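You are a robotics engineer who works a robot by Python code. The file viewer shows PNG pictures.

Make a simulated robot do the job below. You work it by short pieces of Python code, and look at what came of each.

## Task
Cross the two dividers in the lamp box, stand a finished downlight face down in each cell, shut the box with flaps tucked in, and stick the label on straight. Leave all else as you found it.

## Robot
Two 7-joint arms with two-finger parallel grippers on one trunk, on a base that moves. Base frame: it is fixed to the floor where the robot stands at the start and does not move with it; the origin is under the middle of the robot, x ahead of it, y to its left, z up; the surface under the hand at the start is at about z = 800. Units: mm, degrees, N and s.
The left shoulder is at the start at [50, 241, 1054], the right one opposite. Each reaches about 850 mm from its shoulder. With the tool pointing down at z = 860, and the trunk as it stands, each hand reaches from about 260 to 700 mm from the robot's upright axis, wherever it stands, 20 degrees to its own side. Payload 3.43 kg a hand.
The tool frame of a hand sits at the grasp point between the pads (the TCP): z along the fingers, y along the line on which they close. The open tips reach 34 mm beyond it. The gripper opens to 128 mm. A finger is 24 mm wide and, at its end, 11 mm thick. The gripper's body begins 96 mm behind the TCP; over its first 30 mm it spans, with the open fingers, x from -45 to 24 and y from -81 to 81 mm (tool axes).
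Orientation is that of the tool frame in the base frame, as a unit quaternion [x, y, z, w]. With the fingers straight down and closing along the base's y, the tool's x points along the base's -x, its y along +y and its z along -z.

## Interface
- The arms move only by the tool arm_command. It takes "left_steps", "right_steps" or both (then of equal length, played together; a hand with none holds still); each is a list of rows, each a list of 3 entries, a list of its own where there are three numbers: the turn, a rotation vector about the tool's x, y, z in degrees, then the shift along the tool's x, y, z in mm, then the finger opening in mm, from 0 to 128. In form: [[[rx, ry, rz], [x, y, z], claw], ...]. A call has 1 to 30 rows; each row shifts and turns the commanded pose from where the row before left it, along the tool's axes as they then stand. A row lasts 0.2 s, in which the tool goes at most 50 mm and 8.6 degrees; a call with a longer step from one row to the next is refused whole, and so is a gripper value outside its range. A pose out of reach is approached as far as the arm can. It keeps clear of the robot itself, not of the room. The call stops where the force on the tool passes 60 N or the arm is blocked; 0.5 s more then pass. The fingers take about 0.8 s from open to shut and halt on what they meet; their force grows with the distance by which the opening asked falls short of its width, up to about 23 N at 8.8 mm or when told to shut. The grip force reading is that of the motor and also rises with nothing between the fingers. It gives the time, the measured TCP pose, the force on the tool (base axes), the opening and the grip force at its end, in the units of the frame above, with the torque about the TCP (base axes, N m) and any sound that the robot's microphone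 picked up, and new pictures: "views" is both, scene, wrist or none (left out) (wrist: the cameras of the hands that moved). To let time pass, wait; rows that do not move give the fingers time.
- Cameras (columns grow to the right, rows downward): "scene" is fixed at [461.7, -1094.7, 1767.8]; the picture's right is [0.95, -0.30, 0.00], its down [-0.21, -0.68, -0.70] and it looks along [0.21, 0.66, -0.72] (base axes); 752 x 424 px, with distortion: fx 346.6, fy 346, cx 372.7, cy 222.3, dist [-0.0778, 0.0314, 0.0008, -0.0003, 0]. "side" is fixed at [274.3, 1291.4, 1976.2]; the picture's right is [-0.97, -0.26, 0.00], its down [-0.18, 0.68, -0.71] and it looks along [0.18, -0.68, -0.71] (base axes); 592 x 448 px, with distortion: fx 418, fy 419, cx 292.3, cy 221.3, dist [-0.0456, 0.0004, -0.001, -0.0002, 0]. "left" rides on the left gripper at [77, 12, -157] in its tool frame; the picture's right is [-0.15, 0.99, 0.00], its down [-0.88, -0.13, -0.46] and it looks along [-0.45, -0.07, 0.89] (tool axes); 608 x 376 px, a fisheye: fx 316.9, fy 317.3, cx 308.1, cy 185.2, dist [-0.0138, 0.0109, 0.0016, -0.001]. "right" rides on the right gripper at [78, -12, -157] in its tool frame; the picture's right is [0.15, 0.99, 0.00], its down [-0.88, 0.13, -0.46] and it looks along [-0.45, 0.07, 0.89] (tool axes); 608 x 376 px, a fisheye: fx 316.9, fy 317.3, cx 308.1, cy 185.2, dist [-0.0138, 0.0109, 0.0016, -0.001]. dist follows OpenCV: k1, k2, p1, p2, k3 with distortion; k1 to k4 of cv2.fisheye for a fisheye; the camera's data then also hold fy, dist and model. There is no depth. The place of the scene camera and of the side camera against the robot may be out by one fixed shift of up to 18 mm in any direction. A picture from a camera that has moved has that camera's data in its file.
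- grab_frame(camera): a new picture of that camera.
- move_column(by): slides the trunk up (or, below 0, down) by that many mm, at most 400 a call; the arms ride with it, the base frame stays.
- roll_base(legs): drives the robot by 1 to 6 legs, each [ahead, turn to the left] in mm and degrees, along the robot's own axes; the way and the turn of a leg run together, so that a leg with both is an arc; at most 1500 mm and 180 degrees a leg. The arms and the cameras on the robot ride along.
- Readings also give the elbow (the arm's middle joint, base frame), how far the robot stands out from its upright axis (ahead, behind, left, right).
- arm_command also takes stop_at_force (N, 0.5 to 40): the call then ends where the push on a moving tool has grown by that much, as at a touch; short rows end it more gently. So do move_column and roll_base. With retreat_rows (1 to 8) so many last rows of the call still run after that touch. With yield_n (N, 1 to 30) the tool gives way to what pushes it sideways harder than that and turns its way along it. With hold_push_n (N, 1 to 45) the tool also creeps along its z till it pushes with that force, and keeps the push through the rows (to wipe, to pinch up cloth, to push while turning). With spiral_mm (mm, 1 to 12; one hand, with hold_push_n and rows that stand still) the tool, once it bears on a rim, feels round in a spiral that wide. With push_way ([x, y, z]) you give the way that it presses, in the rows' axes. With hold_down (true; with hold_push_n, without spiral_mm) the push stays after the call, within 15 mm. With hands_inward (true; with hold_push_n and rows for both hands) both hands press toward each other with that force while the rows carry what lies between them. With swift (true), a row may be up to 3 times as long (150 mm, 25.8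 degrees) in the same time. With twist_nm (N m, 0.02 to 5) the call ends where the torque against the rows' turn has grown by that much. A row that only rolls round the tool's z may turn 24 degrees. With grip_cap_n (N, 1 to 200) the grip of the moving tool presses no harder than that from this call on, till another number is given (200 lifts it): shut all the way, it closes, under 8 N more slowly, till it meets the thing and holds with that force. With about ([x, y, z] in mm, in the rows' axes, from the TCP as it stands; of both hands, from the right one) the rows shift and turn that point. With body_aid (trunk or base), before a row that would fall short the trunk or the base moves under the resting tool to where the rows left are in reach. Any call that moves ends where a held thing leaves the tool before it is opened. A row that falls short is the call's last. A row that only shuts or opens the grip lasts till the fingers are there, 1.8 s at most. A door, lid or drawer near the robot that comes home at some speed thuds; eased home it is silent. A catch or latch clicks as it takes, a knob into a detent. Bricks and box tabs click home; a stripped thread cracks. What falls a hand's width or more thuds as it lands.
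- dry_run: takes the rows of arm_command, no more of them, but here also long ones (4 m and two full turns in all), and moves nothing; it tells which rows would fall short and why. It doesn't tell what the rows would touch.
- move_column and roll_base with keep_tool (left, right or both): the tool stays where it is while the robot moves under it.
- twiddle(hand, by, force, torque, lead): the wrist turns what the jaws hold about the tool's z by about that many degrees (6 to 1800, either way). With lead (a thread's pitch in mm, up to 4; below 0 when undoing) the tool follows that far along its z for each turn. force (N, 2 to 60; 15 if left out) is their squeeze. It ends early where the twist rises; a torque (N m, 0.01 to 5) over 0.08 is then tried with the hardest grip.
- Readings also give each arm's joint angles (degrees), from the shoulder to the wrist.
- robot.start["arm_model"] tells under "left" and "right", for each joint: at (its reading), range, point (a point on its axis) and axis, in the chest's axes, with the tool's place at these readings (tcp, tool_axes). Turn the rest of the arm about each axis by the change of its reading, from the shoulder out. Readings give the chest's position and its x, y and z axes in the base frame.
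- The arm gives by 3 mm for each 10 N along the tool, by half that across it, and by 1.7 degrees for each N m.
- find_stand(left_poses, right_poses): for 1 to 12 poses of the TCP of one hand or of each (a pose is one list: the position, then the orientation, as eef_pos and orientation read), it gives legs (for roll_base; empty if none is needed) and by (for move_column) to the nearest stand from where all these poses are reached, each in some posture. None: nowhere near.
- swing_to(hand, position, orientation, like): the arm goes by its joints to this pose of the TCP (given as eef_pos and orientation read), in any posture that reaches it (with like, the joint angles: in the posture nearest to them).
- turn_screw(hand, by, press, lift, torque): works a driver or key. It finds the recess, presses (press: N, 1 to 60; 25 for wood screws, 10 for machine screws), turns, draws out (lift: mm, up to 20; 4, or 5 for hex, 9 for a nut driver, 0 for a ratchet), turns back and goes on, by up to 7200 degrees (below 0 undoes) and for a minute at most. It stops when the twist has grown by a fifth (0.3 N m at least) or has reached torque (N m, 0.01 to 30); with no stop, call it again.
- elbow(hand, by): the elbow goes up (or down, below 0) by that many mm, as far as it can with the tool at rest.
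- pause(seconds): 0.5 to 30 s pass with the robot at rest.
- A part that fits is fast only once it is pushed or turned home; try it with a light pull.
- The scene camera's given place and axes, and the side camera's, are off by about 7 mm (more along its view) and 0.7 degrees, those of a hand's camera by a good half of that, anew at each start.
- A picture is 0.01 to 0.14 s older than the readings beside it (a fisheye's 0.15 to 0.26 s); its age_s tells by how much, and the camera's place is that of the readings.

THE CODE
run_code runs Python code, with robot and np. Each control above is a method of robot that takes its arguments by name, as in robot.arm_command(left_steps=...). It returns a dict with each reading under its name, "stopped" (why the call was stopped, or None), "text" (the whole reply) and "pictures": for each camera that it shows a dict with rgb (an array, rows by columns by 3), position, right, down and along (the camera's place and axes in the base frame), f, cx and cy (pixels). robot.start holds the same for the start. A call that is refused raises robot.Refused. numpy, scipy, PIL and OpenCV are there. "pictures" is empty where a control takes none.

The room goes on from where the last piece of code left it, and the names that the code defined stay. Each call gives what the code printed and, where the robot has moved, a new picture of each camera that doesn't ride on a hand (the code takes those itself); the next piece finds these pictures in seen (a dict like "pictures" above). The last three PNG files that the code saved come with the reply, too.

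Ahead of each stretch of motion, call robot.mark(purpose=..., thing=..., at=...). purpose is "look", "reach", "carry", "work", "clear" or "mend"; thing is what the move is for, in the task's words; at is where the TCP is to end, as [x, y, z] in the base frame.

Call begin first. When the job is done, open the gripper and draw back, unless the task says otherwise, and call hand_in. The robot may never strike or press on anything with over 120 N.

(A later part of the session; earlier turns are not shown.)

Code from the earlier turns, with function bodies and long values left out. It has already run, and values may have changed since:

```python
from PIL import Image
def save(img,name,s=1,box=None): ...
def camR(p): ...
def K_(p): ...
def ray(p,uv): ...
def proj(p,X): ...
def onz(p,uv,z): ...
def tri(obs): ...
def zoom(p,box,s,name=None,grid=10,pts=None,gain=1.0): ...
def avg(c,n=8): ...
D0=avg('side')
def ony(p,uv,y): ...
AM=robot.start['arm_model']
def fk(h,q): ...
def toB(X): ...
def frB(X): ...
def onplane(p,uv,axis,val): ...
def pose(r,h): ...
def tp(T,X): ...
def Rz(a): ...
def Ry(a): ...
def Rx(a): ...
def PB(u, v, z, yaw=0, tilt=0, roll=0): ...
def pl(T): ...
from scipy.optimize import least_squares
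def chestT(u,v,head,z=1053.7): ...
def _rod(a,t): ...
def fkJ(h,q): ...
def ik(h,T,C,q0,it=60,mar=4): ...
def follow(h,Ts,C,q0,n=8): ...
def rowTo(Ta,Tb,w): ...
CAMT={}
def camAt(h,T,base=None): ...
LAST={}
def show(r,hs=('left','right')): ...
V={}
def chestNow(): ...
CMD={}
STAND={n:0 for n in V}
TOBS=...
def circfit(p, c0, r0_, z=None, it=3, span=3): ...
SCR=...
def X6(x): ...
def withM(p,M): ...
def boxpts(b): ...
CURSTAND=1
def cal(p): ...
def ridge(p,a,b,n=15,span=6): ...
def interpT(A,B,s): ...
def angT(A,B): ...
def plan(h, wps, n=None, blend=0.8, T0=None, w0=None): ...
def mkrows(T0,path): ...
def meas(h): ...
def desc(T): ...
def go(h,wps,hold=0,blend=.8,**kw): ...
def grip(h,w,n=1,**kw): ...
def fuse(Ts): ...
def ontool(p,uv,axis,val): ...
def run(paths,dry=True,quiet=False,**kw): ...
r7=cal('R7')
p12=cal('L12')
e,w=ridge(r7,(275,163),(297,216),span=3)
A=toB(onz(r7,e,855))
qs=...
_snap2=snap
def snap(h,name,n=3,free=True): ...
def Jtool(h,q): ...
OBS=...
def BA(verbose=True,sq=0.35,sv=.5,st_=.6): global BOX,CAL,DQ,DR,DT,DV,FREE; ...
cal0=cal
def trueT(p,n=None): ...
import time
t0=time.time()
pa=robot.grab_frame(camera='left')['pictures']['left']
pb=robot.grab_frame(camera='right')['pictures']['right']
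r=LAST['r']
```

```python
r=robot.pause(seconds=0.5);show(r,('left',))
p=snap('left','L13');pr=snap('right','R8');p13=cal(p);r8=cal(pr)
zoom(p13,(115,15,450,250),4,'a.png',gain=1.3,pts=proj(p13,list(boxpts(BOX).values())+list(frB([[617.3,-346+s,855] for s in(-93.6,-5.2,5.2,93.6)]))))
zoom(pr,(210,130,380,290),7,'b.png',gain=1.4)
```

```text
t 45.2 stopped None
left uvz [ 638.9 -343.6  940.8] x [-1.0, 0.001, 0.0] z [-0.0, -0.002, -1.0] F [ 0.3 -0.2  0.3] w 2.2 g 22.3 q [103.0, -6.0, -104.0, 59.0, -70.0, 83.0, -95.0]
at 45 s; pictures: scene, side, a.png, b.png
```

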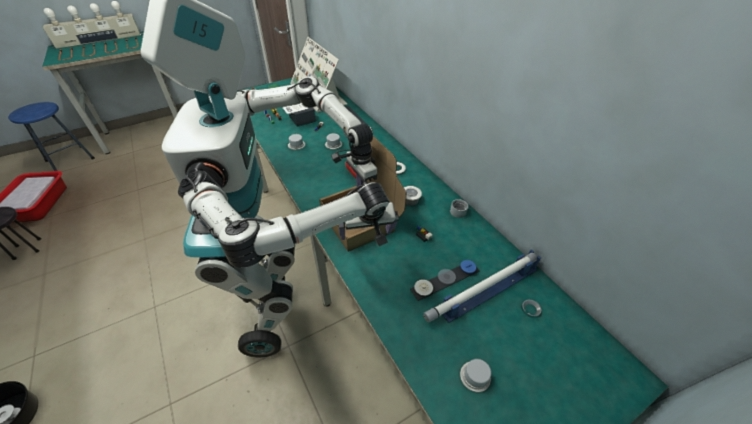

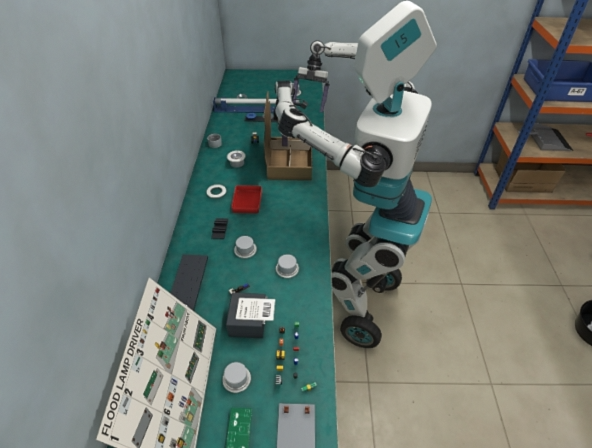

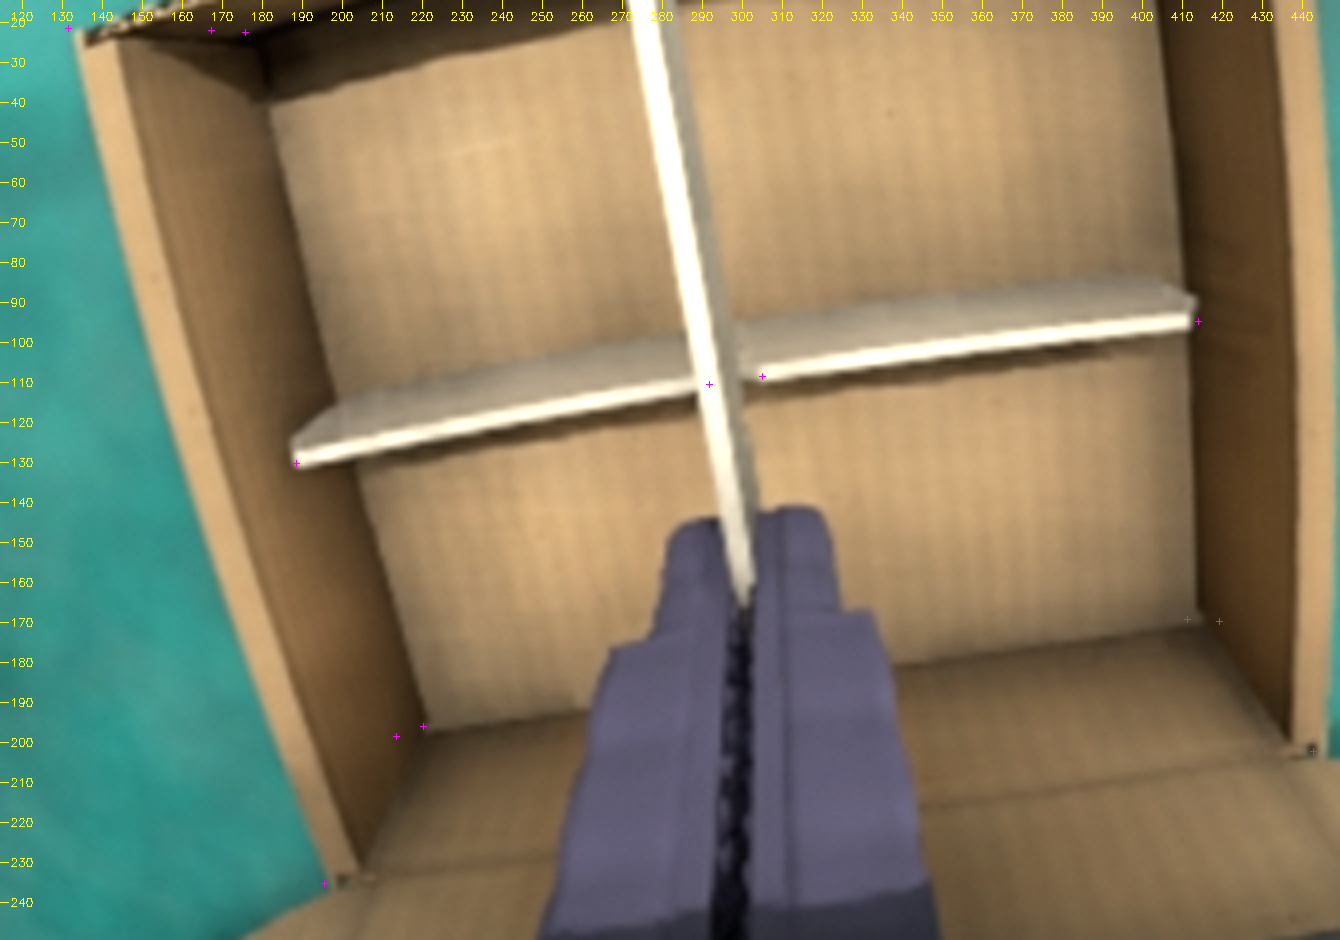

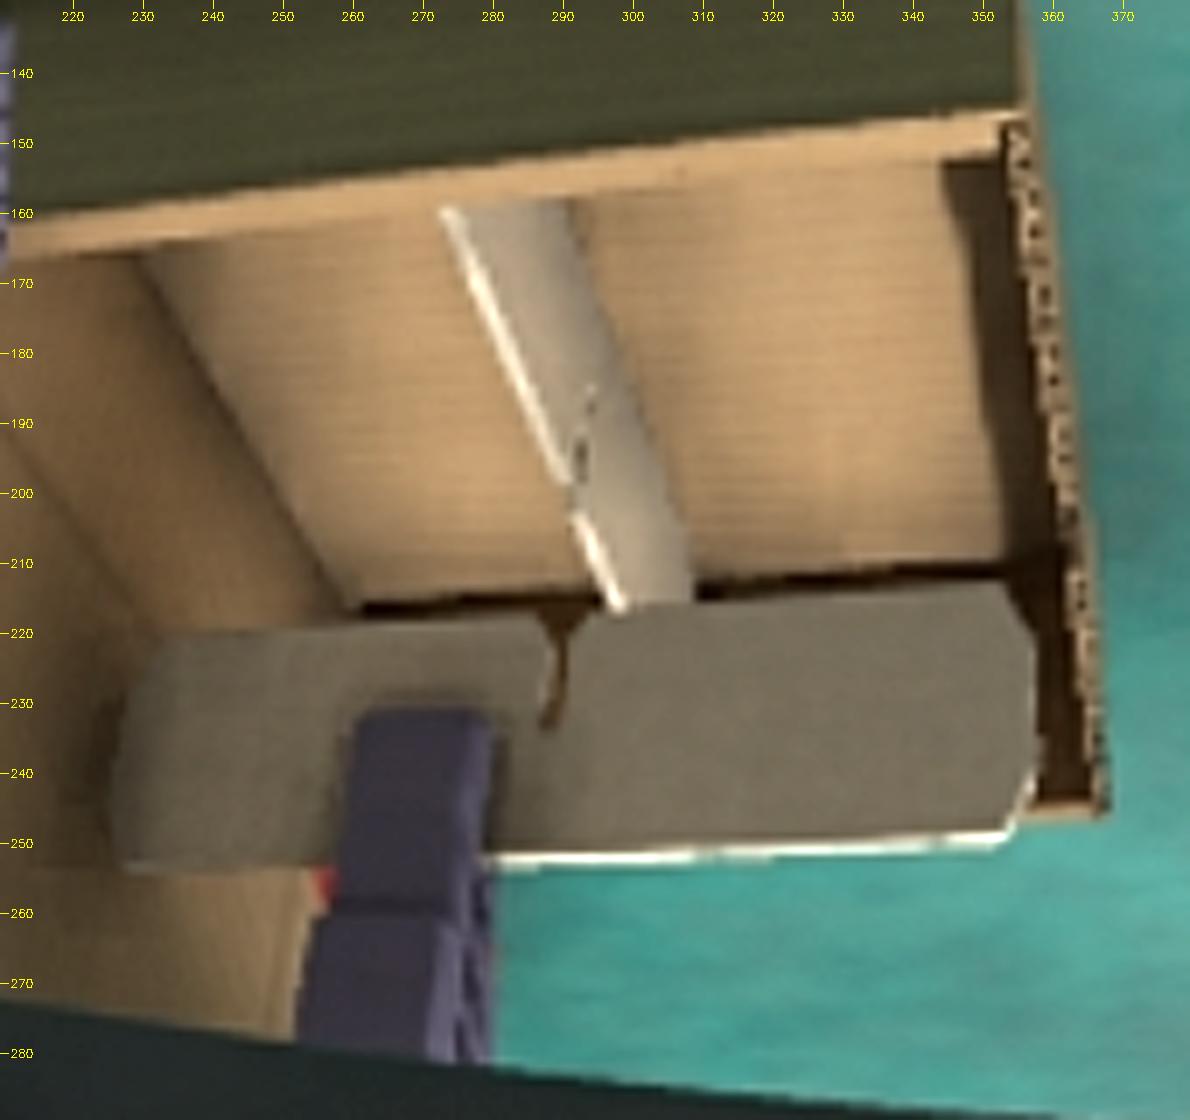

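```python
OBS=[o for o in OBS if o[0] not in('L12',)]
for k,u,v in[('FRt',132.8,22.3),('BRt',197.5,236.5),('BLt',446,204.3),('BRi',221.7,197.3),('BLi',414,170.5),('d1R',188,129.3)]:OBS.append(('L13',k,u,v))
STALE={'L3','L4','L7','L8','L10','L6'}
import inspect
_V={n:V[n] for n in V}
OBS_all=list(OBS)
OBS=[o for o in OBS if o[0] not in STALE]
cnt={}
for o in OBS:cnt[o[1]]=cnt.get(o[1],0)+1
OBS=[o for o in OBS if cnt[o[1]]>1 or o[1] in boxpts(BOX)]
BA(sq=0.01,st_=0.01)
p13=cal('L13');r8=cal('R8');p9=cal('L9')
print(desc(V['L13']['Tc']))
e=toB(onz(p13,[(188,129.3),(412,94.5)],854));print('div1 top corners',e,e.mean(0))
print('inner floor',toB(onz(p13,[(221.7,197.3),(414,170.5)],802)))
print('div2 in tool',ontool(p13,[(277,25),(290,110),(298,155)],2,9))
print('div2 slot',onplane(r8,[(289.5,217.5),(288.3,233.7),(232.3,220),(352.5,213)],1,-347.3))
print('div1 slot',onplane(r8,[(291,200.8),(294,186.7)],1,-346))
e,w=ridge(r8,(275,163),(296,213),span=3);A=toB(onz(r8,e,854));print(A[:,0])
```

```text
cost 40.30752070091695 241
left [1.54, -1.52, -0.91, -0.19, 0.19, 0.73]
right [-1.58, -2.82, 6.12, -0.23, 0.15, 0.22]
scene [-3.2, -0.47, 5.62, -0.57, 0.03, -0.42]
side [4.65, -2.92, -5.55, -0.46, 0.02, 0.29]
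box [ 615.5 -342.6   -0.3  195.1  228.5  800.8   69.2    3.2    9.7]
stand {0: array([-0.1,  0.6, -0.1])}
{'left': [-0.0, -0.0, 0.0, 0.0, 0.0, 0.0, -0.0], 'right': [0.0, 0.0, 0.0, -0.0, 0.0, -0.0, 0.0]} {'left': [0.0, 0.0, 0.0, 0.0, -0.0, 0.0], 'right': [0.0, -0.0, -0.0, 0.0, -0.0, 0.0]}
{'d1R': array([ 616.5, -440.2,  852.3]), 'd1s': array([ 617.2, -346.1,  853.3]), 'lampA': array([767.6, 179. , 841.1]), 'lampB': array([608. , 264.8, 842.1]), 'lampC': array([741.5, 675.6, 842.3]), 'rk2': array([854.6, 127.1, 799.1]), 'rk3': array([904.3, 126.7, 800.3])}
[('S0', 'BLi', array([ 0.4, -1.5])), ('right', 'tool', array([ 1.3, -0.8])), ('right', 'tool', array([0.9, 1.4]))]
L0 [ 0.1 -0.1  0. ] [-0.1 -0.  -0. ] ; L13 [-0.5  0.4 -0.2] [0.5 0.4 0.2] ; L2 [ 0.1 -0.1  0.1] [-0.1 -0.  -0.1] ; L9 [-0.1  0.  -0. ] [-0.   0.1 -0. ] ; R0 [-0.2 -0.  -0. ] [ 0.2 -0.1  0. ] ; R1 [0.2 0.1 0.1] [-0.2 -0.1 -0. ] ; R2 [ 0.1 -0.2  0. ] [ 0.1 -0.2 -0.1] ; R7 [ 0.4 -0.2 -0.1] [ 0.1 -0.4  0.1] ; uvz [ 639.3 -344.8  940.3] x [-1.0, 0.003, -0.0] z [0.0, -0.002, -1.0]
div1 top corners [[ 616.6 -440.   854. ]
 [ 617.6 -254.1  854. ]] [ 617.1 -347.   854. ]
inner floor [[ 710.6 -448.9  802. ]
 [ 712.  -238.7  802. ]]
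div2 in tool [[86.2  0.3  9. ]
 [40.2 -0.9  9. ]
 [13.8 -1.   9. ]]
div2 slot [[ 615.5 -347.3  881.7]
 [ 614.8 -347.3  906.3]
 [ 699.8 -347.3  880.3]
 [ 532.1 -347.3  881.6]]
div1 slot [[ 616.3 -346.   853.6]
 [ 614.1 -346.   829.3]]
[615.5 615.2 615.8 615.6 615.6 615.7 615.8 615.8 615.9 616.1 615.6 613.9 615.7 616.1 615.5]
at 45 s; pictures: none, as the robot has not moved
```

```python
robot.mark(purpose='work',thing='cross the two dividers',at=pl(PB(639.3,-346.2,862))[:3])
r=go('left',[(PB(639.3,-346.2,922,-0.3),0,8),(PB(639.3,-346.2,898,-0.3),0,4.5)],hold=2,stop_at_force=3)
p=snap('left','L14');pr=snap('right','R9')
zoom(p,(115,15,450,250),3,'a.png',gain=1.3,grid=20);zoom(pr,(210,130,380,260),7,'b.png',gain=1.4)
```

```text
t 47.9 stopped None
left uvz [ 639.6 -346.6  898.8] x [-1.0, 0.003, 0.0] z [-0.0, -0.004, -1.0] F [ 0.  -0.3 -0.3] w 2.2 g 23.2 q [99.0, -7.0, -107.0, 58.0, -73.0, 80.0, -94.0]
  cmd uvz [ 639.3 -346.2  898. ] x [-1.0, 0.005, 0.0] z [0.0, 0.0, -1.0] 
  cam uvz [ 639.4 -346.7  897.9] x [-1.0, 0.003, 0.001] z [-0.001, -0.003, -1.0] M [-0.02, 0.02, -0.01]
at 48 s; pictures: scene, side, a.png, b.png
```

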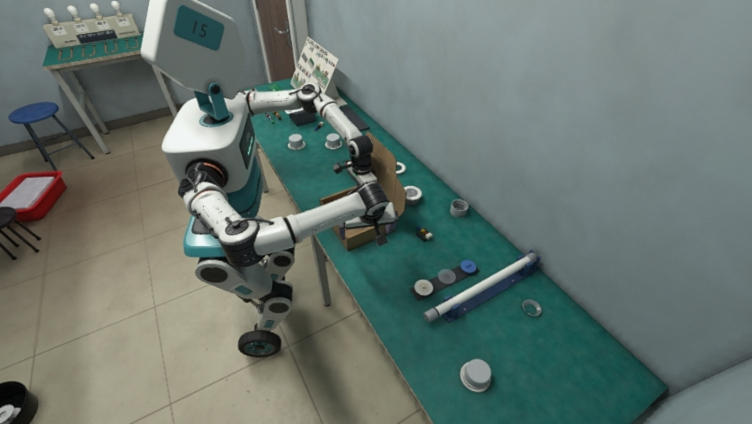

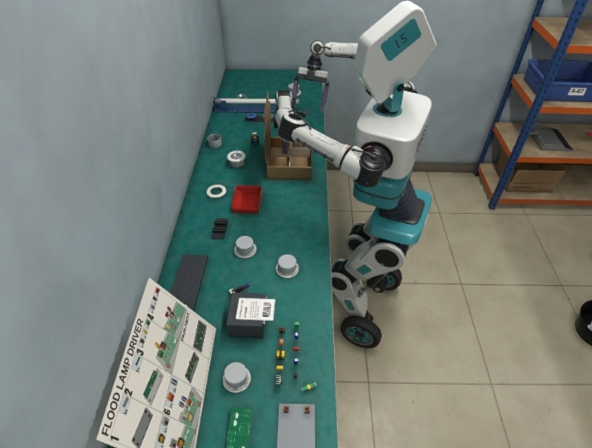

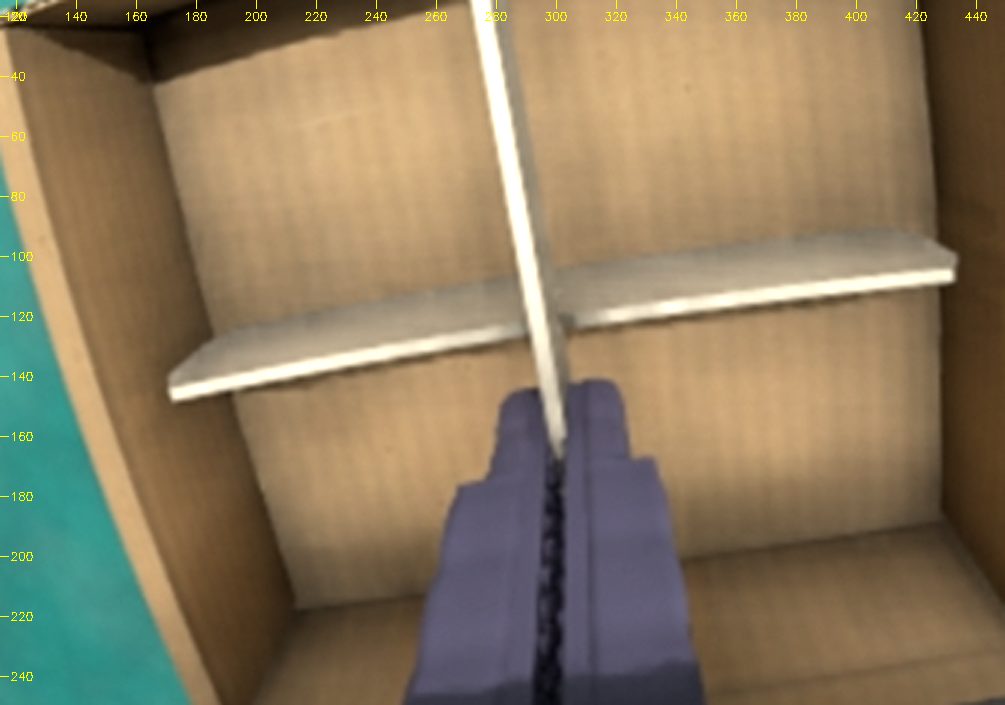

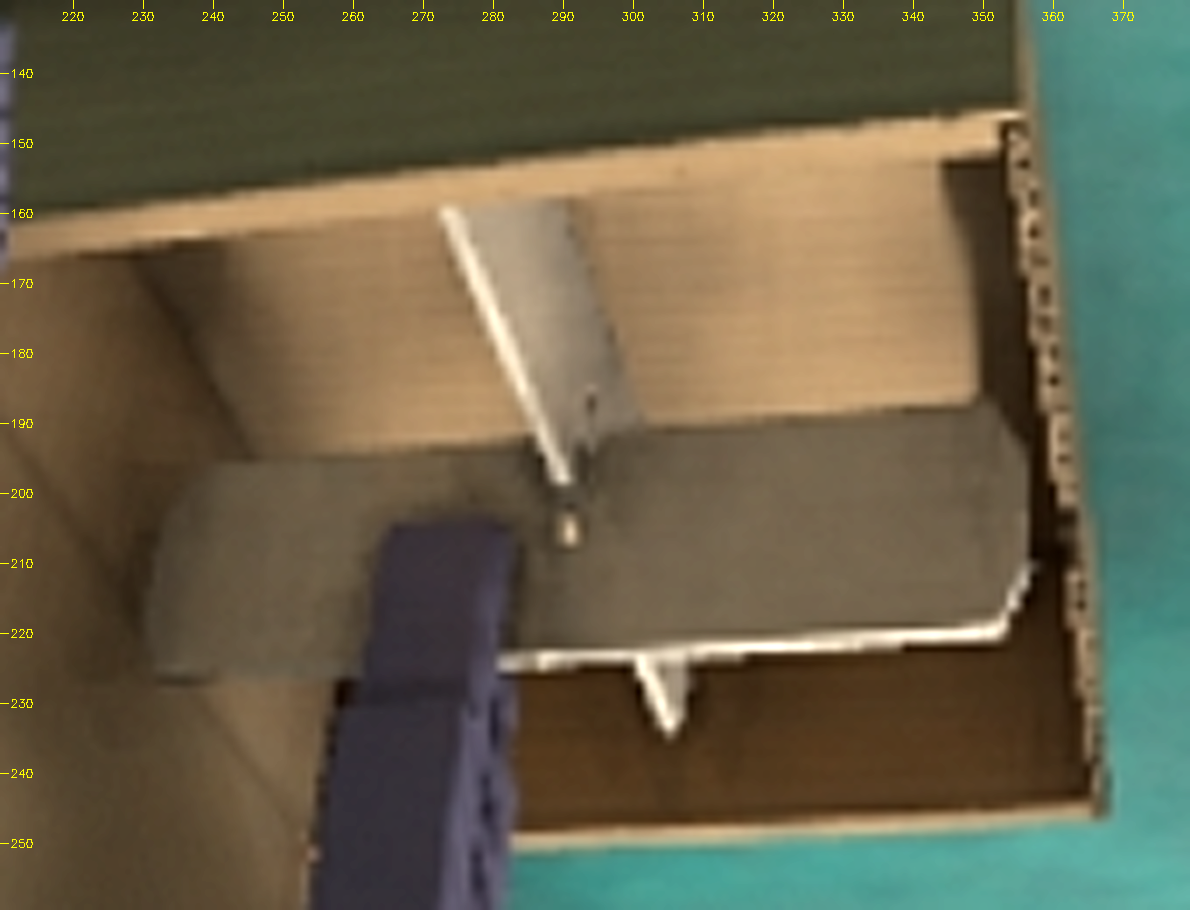

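```python
p14=cal('L14')
a=toB(onz(p14,[(213,217.3),(428.3,188.3)],803));b=toB(onz(p14,[(171.7,146),(432.3,106)],854));print(a,b,a.mean(0),b.mean(0))
dv=float(np.clip(a.mean(0)[1]-b.mean(0)[1],0,3.5));print(dv)
r=go('left',[(PB(639.3,-346.2,876,-0.3),0,4),(PB(638.8,-346.2+dv,867,-0.3),0,3),(PB(638.8,-346.2+dv,857,-0.3),0,1.3)],stop_at_force=5)
r=robot.pause(seconds=0.5);show(r,('left',));print(r['left_moment'])
p=snap('left','L15');pr=snap('right','R10')
zoom(p,(75,0,500,280),3,'a.png',gain=1.3,grid=20);zoom(pr,(210,130,380,260),7,'b.png',gain=1.4)
```

```text
[[ 709.  -449.   803. ]
 [ 711.  -239.4  803. ]] [[ 616.3 -439.1  854. ]
 [ 617.3 -254.6  854. ]] [ 710.  -344.2  803. ] [ 616.8 -346.9  854. ]
2.6644854710892787
t 51.7 stopped stopped in row 17 (left hand): the force on the tool changed by as much as was asked; the commanded pose now lies on the row's line, as far along as the tool got
left uvz [ 638.8 -343.5  863.6] x [-1.0, 0.003, 0.004] z [-0.004, -0.003, -1.0] F [0.  0.6 0.3] w 2.2 g 23.1 q [97.0, -7.0, -110.0, 59.0, -72.0, 76.0, -94.0]
  cmd uvz [ 638.8 -343.5  863. ] x [-1.0, 0.005, 0.0] z [0.0, 0.0, -1.0] 
  cam uvz [ 639.4 -343.9  862.3] x [-1.0, 0.004, 0.0] z [-0.0, -0.003, -1.0] M [-0.03, 0.02, -0.04]
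t 52.2 stopped None
left uvz [ 638.8 -343.4  863.5] x [-1.0, 0.003, 0.004] z [-0.004, -0.003, -1.0] F [-0.3 -0.1 -0.4] w 2.2 g 22.9 q [97.0, -7.0, -110.0, 59.0, -72.0, 76.0, -94.0]
[-0.03, 0.08, -0.06]
at 52 s; pictures: scene, side, a.png, b.png
```

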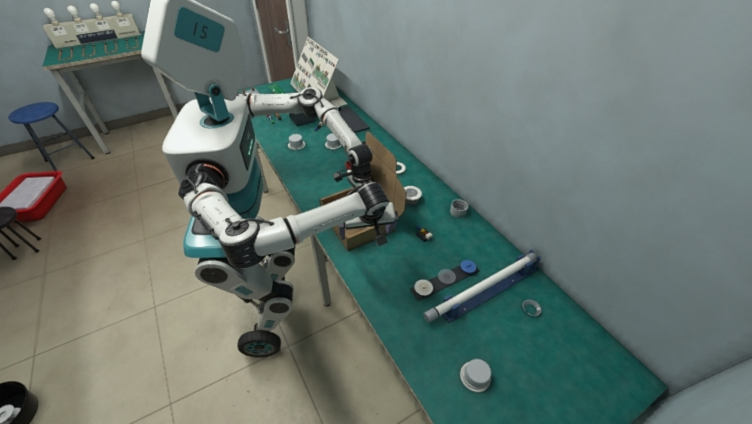

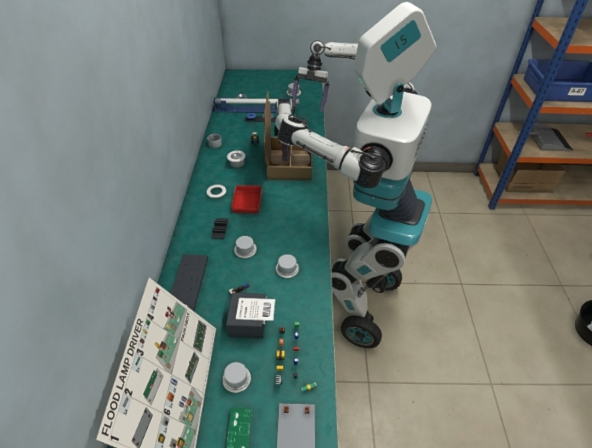

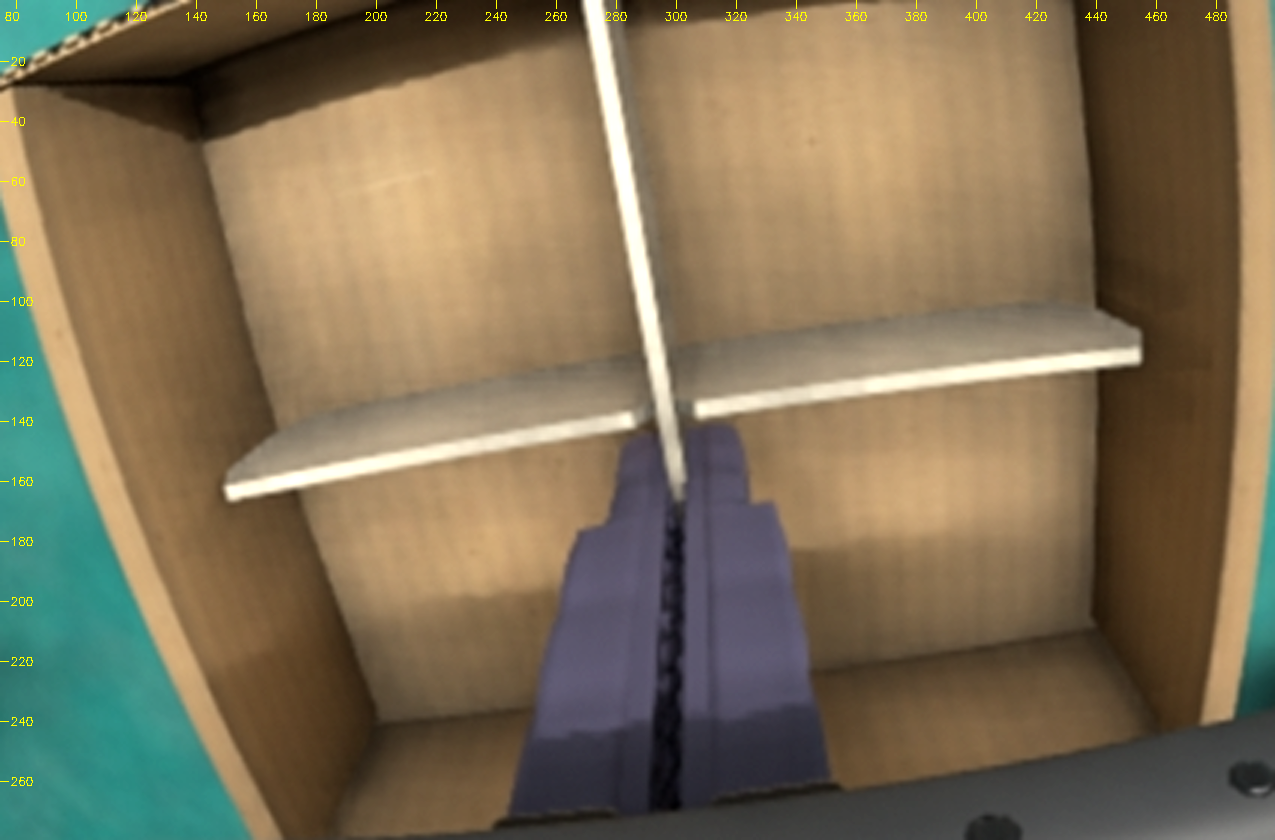

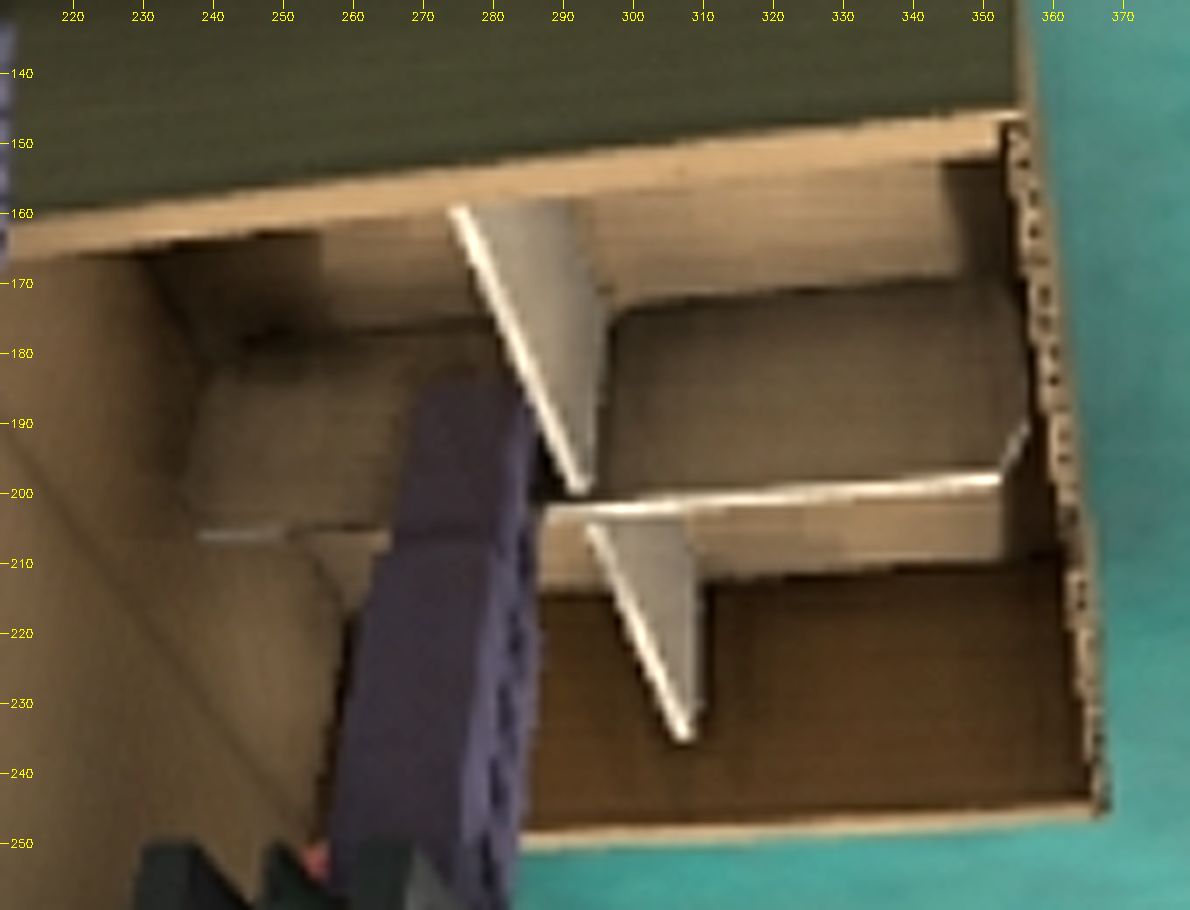

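```python
p15=cal('L15');r10=cal('R10')
a=toB(onz(p15,[(200,240.3),(439.5,210),(138,26)],803));b=toB(onz(p15,[(150.3,164),(455,117.3)],854));print(a,b,b.mean(0))
print('front wall top (R)',toB(onz(r10,[(353.5,152),(359.3,196),(365,245)],870)),'div2 ends',onplane(r10,[(352.3,198),(237.7,206.3),(356.5,188)],1,-344))
for k,u,v in[('BRi',200,240.3),('BLi',439.5,210)]:OBS.append(('L15',k,u,v))
for k,u,v in[('BRi',213,217.3),('BLi',428.3,188.3)]:OBS.append(('L14',k,u,v))
OBS+=[('L15','d1R2',150.3,164),('L15','d1L2',455,117.3),('R10','d1L2',307.3,235),('L14','d1L',432.3,106),('L13','d1L',412,94.5),('R9','d1L',305.3,234.7),('L14','d1R',171.7,146)]
OBS=[o for o in OBS if o[1]!='d1R2']
BA(sq=0.01,st_=0.01)
```

```text
[[ 709.7 -450.   803. ]
 [ 712.8 -238.3  803. ]
 [ 523.8 -446.3  803. ]] [[ 614.5 -436.3  854. ]
 [ 615.2 -250.8  854. ]] [ 614.8 -343.6  854. ]
front wall top (R) [[ 520.4 -446.1  870. ]
 [ 521.3 -366.9  870. ]
 [ 522.8 -232.8  870. ]] div2 ends [[ 532.1 -344.   855.7]
 [ 697.7 -344.   854.8]
 [ 525.8 -344.   839.6]]
cost 45.29516394410386 285
left [1.5, -1.71, -1.06, -0.24, 0.19, 0.69]
right [-1.52, -2.96, 5.97, -0.26, 0.13, 0.24]
scene [-2.5, -0.39, 5.72, -0.58, 0.01, -0.39]
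side [4.79, -2.81, -5.13, -0.44, 0.01, 0.3]
box [ 615.6 -343.1   -0.4  194.9  228.4  801.1   69.1    3.3    9.5]
stand {0: array([ 0.2,  0.6, -0.1])}
{'left': [-0.0, -0.0, 0.0, 0.0, 0.0, -0.0, -0.0], 'right': [0.0, 0.0, 0.0, -0.0, 0.0, -0.0, 0.0]} {'left': [0.0, 0.0, 0.0, 0.0, -0.0, 0.0], 'right': [0.0, -0.0, -0.0, 0.0, -0.0, 0.0]}
{'d1L': array([ 616.5, -255.2,  856.7]), 'd1L2': array([ 614.2, -251.6,  855.6]), 'd1R': array([ 616.7, -440.3,  852.5]), 'd1s': array([ 617.3, -346.2,  853.4]), 'lampA': array([767.7, 178.5, 841.3]), 'lampB': array([608.2, 264.3, 842.4]), 'lampC': array([741.6, 675.2, 842.7]), 'rk2': array([854.6, 126.9, 799.6]), 'rk3': array([904.3, 126.5, 800.9])}
[('S0', 'BLi', array([ 0.4, -1.5])), ('right', 'tool', array([ 1.4, -0.7])), ('right', 'tool', array([1.1, 1.5]))]
L0 [ 0.1 -0.1  0. ] [-0.1 -0.  -0. ] ; L13 [-0.4  0.1 -0.3] [0.4 0.1 0.3] ; L14 [-0.1  0.2  0.4] [ 0.   0.2 -0.4] ; L15 [-0.1  0.2 -0.4] [0.1 0.2 0.3] ; L2 [ 0.1 -0.1  0.1] [-0.2 -0.1 -0.1] ; L9 [-0.  0.  0.] [-0.  0. -0.] ; R0 [-0.2 -0.1  0.1] [ 0.2 -0.1 -0.1] ; R1 [0.1 0.2 0.1] [-0.2 -0.1 -0. ] ; R10 [ 0. -0.  0.] [-0. -0. -0.] ; R2 [ 0.1 -0.3 -0. ] [ 0.2 -0.2 -0.1] ; R7 [ 0.4 -0.2 -0.1] [ 0.1 -0.4  0.1] ; R9 [-0. -0. -0.] [0. 0. 0.] ;
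at 52 s; pictures: none, as the robot has not moved
```

```python
def LP(u,v,ztop,yaw,tilt,dz=0):
    T=PB(u,v,ztop-10+dz,yaw,tilt);T[:3,3]-=24*T[:3,2];return T
T=PB(641.3,-343.5,863.2,-0.3)
robot.mark(purpose='clear',thing='crossed dividers',at=pl(PB(635,-340,930))[:3])
run({'left':[(interpT(CMD['left'],T,.5),0),(T,0),(T,0),(T,6),(T,14),(T,16)]},dry=False,quiet=True)
A=FREE['lampA'];Au,Av,_=toB(A)
robot.mark(purpose='reach',thing='downlight',at=pl(LP(Au,Av,841.5,0,12))[:3])
wps=[(PB(641,-343.5,912,-0.3),20,18),(PB(625,-270,940,0,4),60,32),(PB(630,-110,940,0,8),90,42),(LP(Au-10,Av-10,841.5,0,12,75),90,40),(LP(Au,Av,841.5,0,12,40),90,22),(LP(Au,Av,841.5,0,12),90,16)]
r=go('left',wps,hold=2,blend=.7)
p=snap('left','L16');pr=snap('right','R11');p16=cal(p)
c,r_,e=circfit(p16,frB([Au,Av,841.5]),32);print(toB(c),r_,e)
a=np.linspace(0,2*np.pi,16,endpoint=False)
zoom(p,(150,20,460,290),4,'a.png',grid=20,pts=proj(p16,np.vstack([c+np.c_[r_*np.cos(a),r_*np.sin(a),0*a],c+np.c_[40*np.cos(a),40*np.sin(a),0*a-38]])));zoom(pr,(210,130,380,260),7,'b.png',gain=1.4)
```

```text
t 59.8 stopped None
left uvz [762.1 178.7 854.4] x [-0.978, 0.002, -0.21] z [0.21, -0.001, -0.978] F [ 0.1 -0.4  0.3] w 89.9 g 0.1 q [116.0, 86.0, -126.0, 111.0, -102.0, 72.0, -129.0]
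  cmd uvz [762.8 178.5 855. ] x [-0.978, 0.0, -0.208] z [0.208, -0.0, -0.978] 
  cam uvz [761.9 178.4 853.6] x [-0.978, 0.003, -0.211] z [0.211, -0.001, -0.978] M [0.01, 0.02, 0.02]
Traceback (most recent call last):
  File "code41", line 12, in <module>
    c,r_,e=circfit(p16,frB([Au,Av,841.5]),32);print(toB(c),r_,e)
           ~~~~~~~^^^^^^^^^^^^^^^^^^^^^^^^^^^
  File "code18", line 29, in circfit
    Pp=onz(p,E[ok],c[2])[:,:2]
       ~~~^^^^^^^^^^^^^^
  File "code2", line 27, in onz
    d=ray(p,uv); o=np.array(p['position']); t=(z-o[2])/d[:,2]
  File "code2", line 13, in ray
    n=n.reshape(-1,2)
      ^^^^^^^^^
AttributeError: 'NoneType' object has no attribute 'reshape'
at 60 s; pictures: scene, side
```

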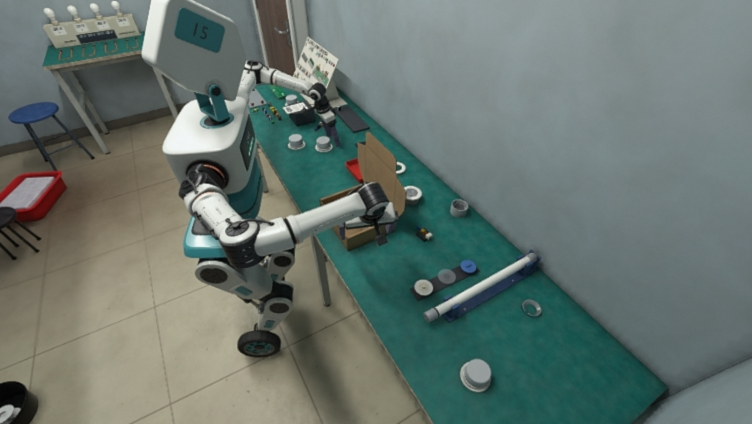

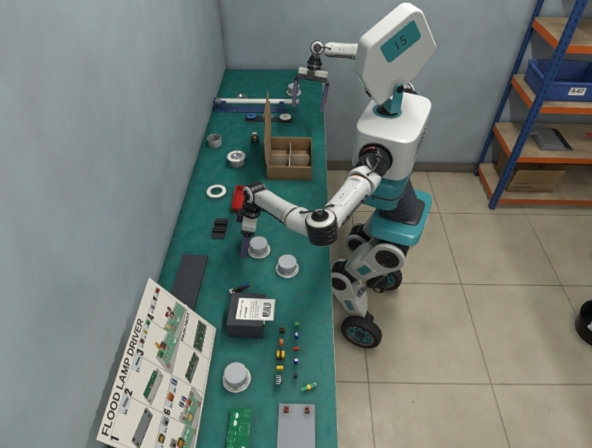

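```python
save(V['L16']['rgb'],'a.png',2)
D1=snap('side','D1');S1=snap('scene','S1');D1['hand']='side';S1['hand']='scene'
Image.fromarray(np.hstack([zoom(D0,(200,200,320,300),5),zoom(D1,(200,200,320,300),5)])).save('b.png')
zoom(V['R11'],(210,130,380,260),7,'c.png',gain=1.4)
print(LAST['r']['text'])
for T,w in plan('left',wps,blend=.7,T0=PB(641.3,-343.5,863.2,-0.3),w0=16):print(toB(T[:3,3]),round(w))
```

```text
t: 59.8
left_eef_pos: [699.9, 350.4, 854.4]
left_orientation: [-0.115, 0.988, 0.012, 0.105]
left_force: [0.2, -0.4, 0.3]
left_mean force: [0.05, -0.04, 0.01]
left_moment: [0.01, 0.02, 0.02]
left_width: 89.9
left_finger_force: 0.1
left_joint angles: [115.7, 85.8, -126.2, 111.3, -101.6, 71.5, -129.2]
left_elbow: [400.7, 493.1, 1139.8]
right_eef_pos: [651.8, -418.3, 1000.1]
right_orientation: [-0.65, 0.728, 0.145, 0.162]
right_force: [0.8, -0.2, -0.1]
right_mean force: [0.09, 0.04, -0.65]
right_moment: [0.01, 0.02, 0.0]
right_width: 127.9
right_finger_force: 0.1
right_joint angles: [112.5, 58.5, -108.5, 81.7, -54.8, 84.7, 107.5]
right_elbow: [342.8, -557.3, 1193.6]
left joints allow a turn about the tool's z of: [40.0, -300.0]
trunk travel left (down, up): [-307.0, 94.0]
robot x, y, heading: [218.8, -32.7, -9.9]
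stands out: [581.0, 280.0, 609.0, 559.0]
chest position: [215.9, -31.4, 1133.4]
chest axes: [[0.9847, -0.174, 0.0], [0.174, 0.9847, 0.0], [0.0, 0.0, 1.0]]
stops so far: 1
[ 641.3 -343.5  869.6] 17
[ 641.2 -343.5  885.4] 19
[ 640.9 -342.7  902.7] 23
[ 637.8 -329.   916.9] 39
[ 631.9 -301.7  927.9] 54
[ 626.9 -271.4  937.1] 65
[ 626.1 -234.1  940. ] 72
[ 627.4 -193.5  940. ] 80
[ 628.7 -152.8  940. ] 87
[ 632.6 -113.2  939.8] 90
[644.8 -76.5 938.8] 90
[660.4 -41.1 937.5] 90
[676.   -5.7 936.2] 90
[691.6  29.7 935. ] 90
[707.2  65.1 933.7] 90
[722.8 100.5 932.4] 90
[738.4 135.9 931.1] 90
[751.5 163.8 925.2] 90
[758.8 174.6 908.7] 90
[762.3 178.1 890.6] 90
[762.8 178.5 874.7] 90
[762.8 178.5 860.7] 90
[762.8 178.5 855. ] 90
at 60 s; pictures: a.png, b.png, c.png
```

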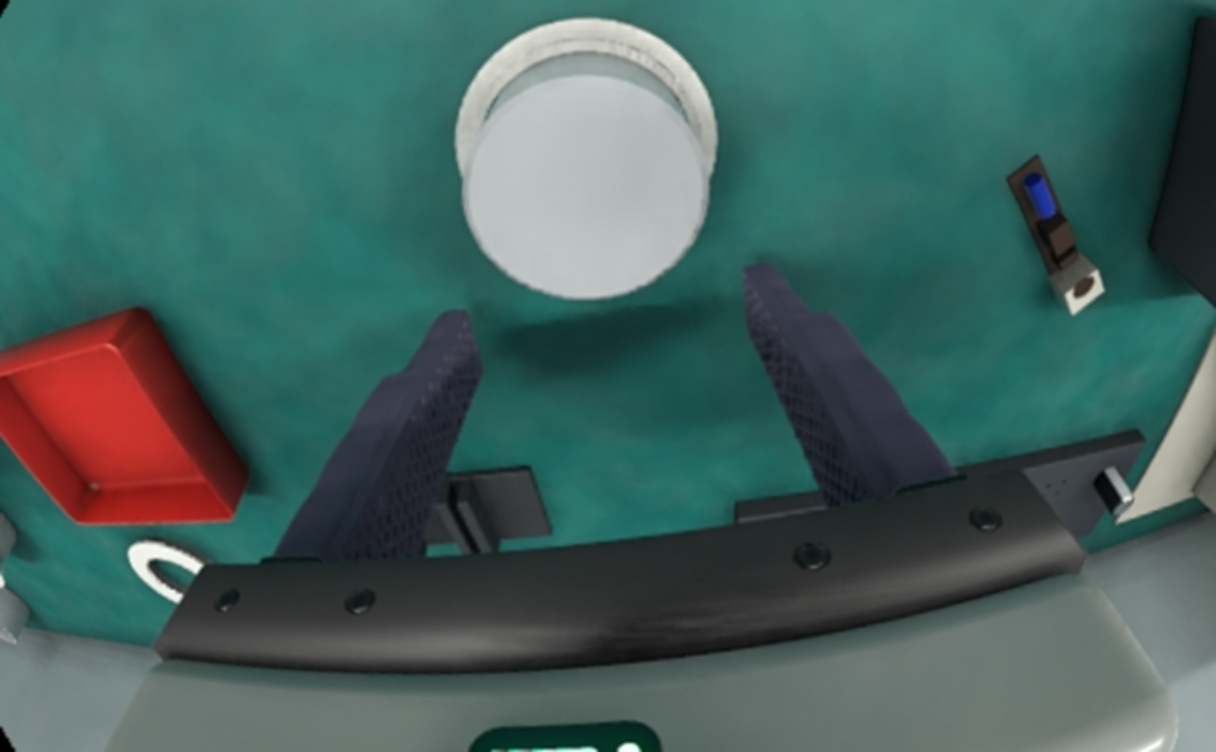

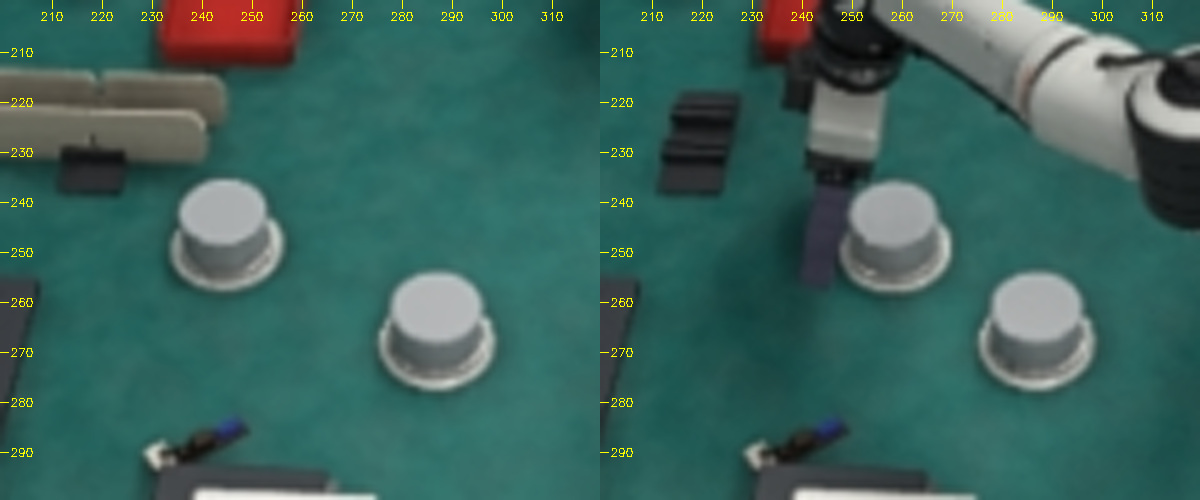

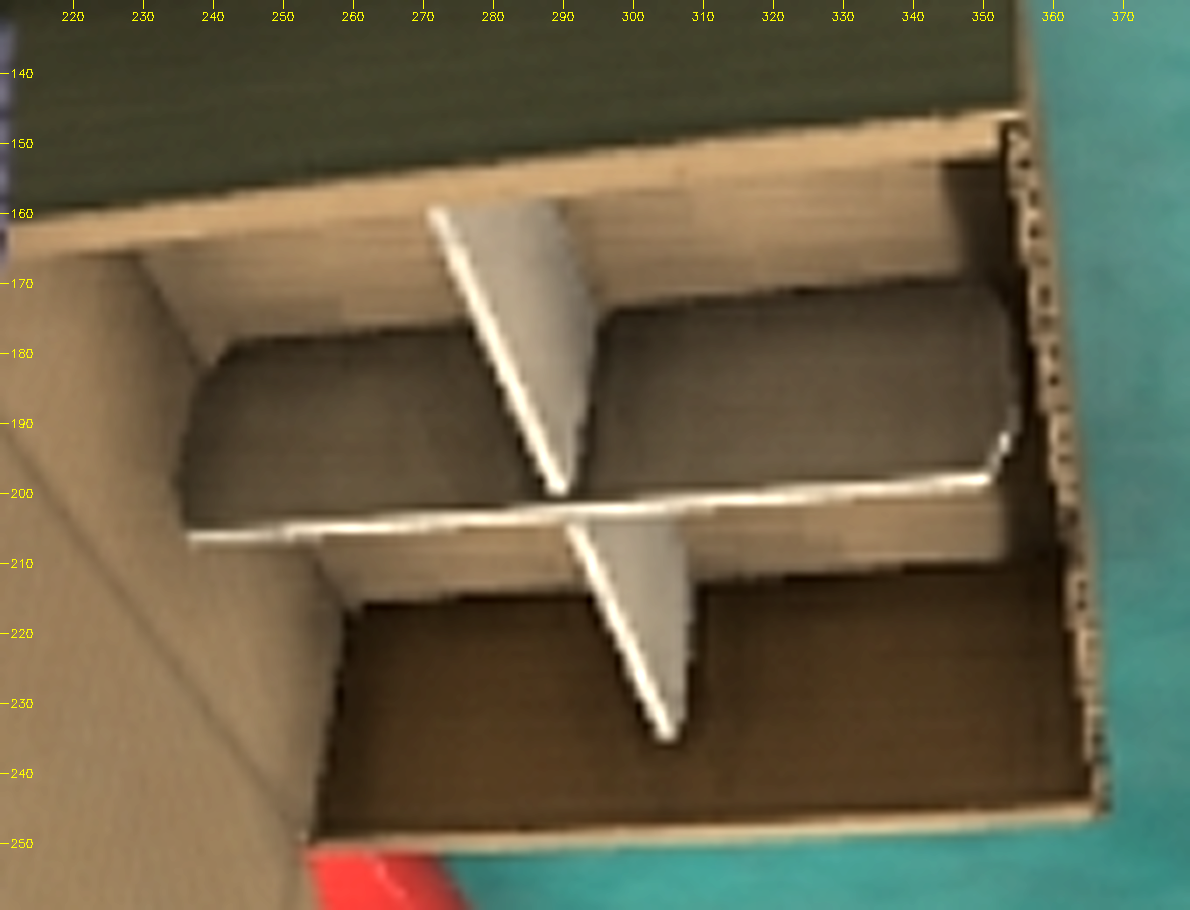

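```python
def lampfit(p,guess_uv,ztop=842,r0=31.5):
    c=onz(p,[guess_uv],ztop)[0]
    c,r_,e=circfit(p,c,r0,span=8,it=2);c,r_,e=circfit(p,c,r_,span=2.5);return toB(c),r_,e
def flangefit(p,c,z=803):
    cc,r_,e=circfit(p,frB([c[0],c[1],z]),39,span=3);return toB(cc),r_,e
def ringpts(p,c,r,z,n=16):
    a=np.linspace(0,2*np.pi,n,endpoint=False);return proj(p,frB(np.c_[c[0]+r*np.cos(a),c[1]+r*np.sin(a),0*a+z]))
p16=cal('L16')
c,r_,e=lampfit(p16,(293,95));print(c,r_,e,flangefit(p16,c))
zoom(p16,(200,0,400,170),6,'a.png',pts=np.vstack([ringpts(p16,c,r_,842),ringpts(p16,c,39,804)]))
```

```text
[715.5 180.5 842. ] 31.53788282766976 0.1481000673547932 (array([716.1, 180.5, 803. ]), np.float64(40.904757227883124), np.float64(0.1166536682384205))
at 60 s; pictures: a.png
```

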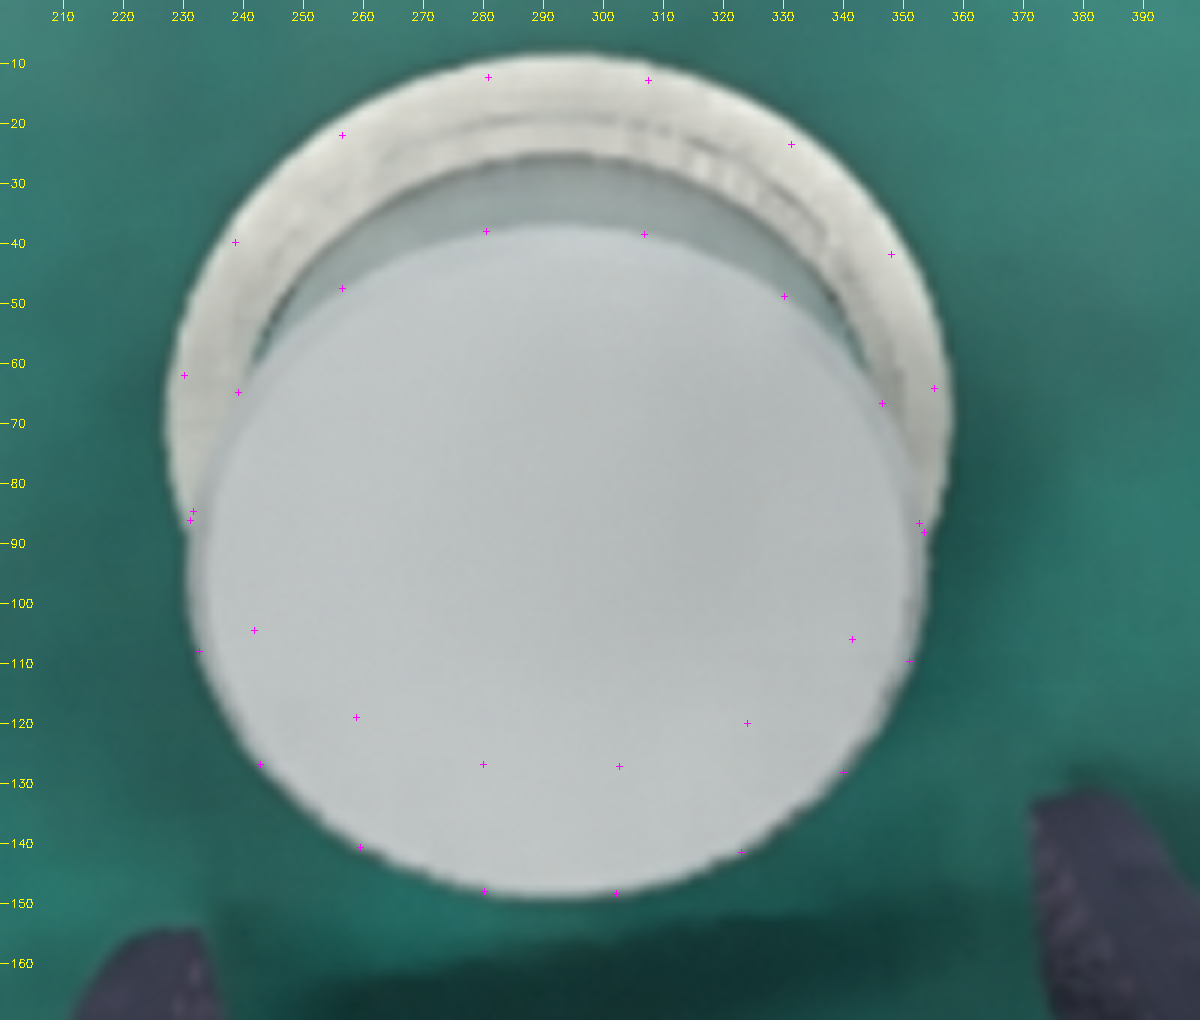

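```python
T=LP(715.7,180.5,842,0,12)
robot.mark(purpose='reach',thing='downlight',at=pl(T)[:3])
r=go('left',[(T,84,16)],quiet=True)
r=run({'left':[(T,50),(T,50),(T,50)]},dry=False)
def inhand(h,name):
    p=snap(h,name);pc=cal(p);T=p['Tc'];g=toB(T[:3,3]+24*T[:3,2])
    c,r_,e=circfit(pc,frB([g[0],g[1],842]),31.5,span=6,it=2);c,r_,e=circfit(pc,c,r_,span=2.5);c=toB(c)
    print('lamp',c,'r %.1f e %.2f'%(r_,e),'offset from grip',c-g)
    zoom(pc,(190,60,420,270),4,'a.png',pts=ringpts(pc,c,r_,842),grid=20);return c
c=inhand('left','L17')
```

```text
t 62.6 stopped None
left uvz [709.2 180.2 856.1] x [-0.977, 0.002, -0.212] z [0.212, -0.001, -0.977] F [ 0.2 -0.4 -0.2] w 62.8 g 22.8 q [115.0, 95.0, -124.0, 123.0, -106.0, 76.0, -126.0]
  cmd uvz [710.7 180.5 855.5] x [-0.978, 0.0, -0.208] z [0.208, -0.0, -0.978] 
  cam uvz [710.2 180.  854. ] x [-0.977, 0.002, -0.212] z [0.212, -0.003, -0.977] M [0.0, 0.02, 0.0]
lamp [716.3 180.1 842. ] r 31.9 e 0.16 offset from grip [ 1.2 -0.1 10.3]
at 63 s; pictures: scene, side, a.png
```

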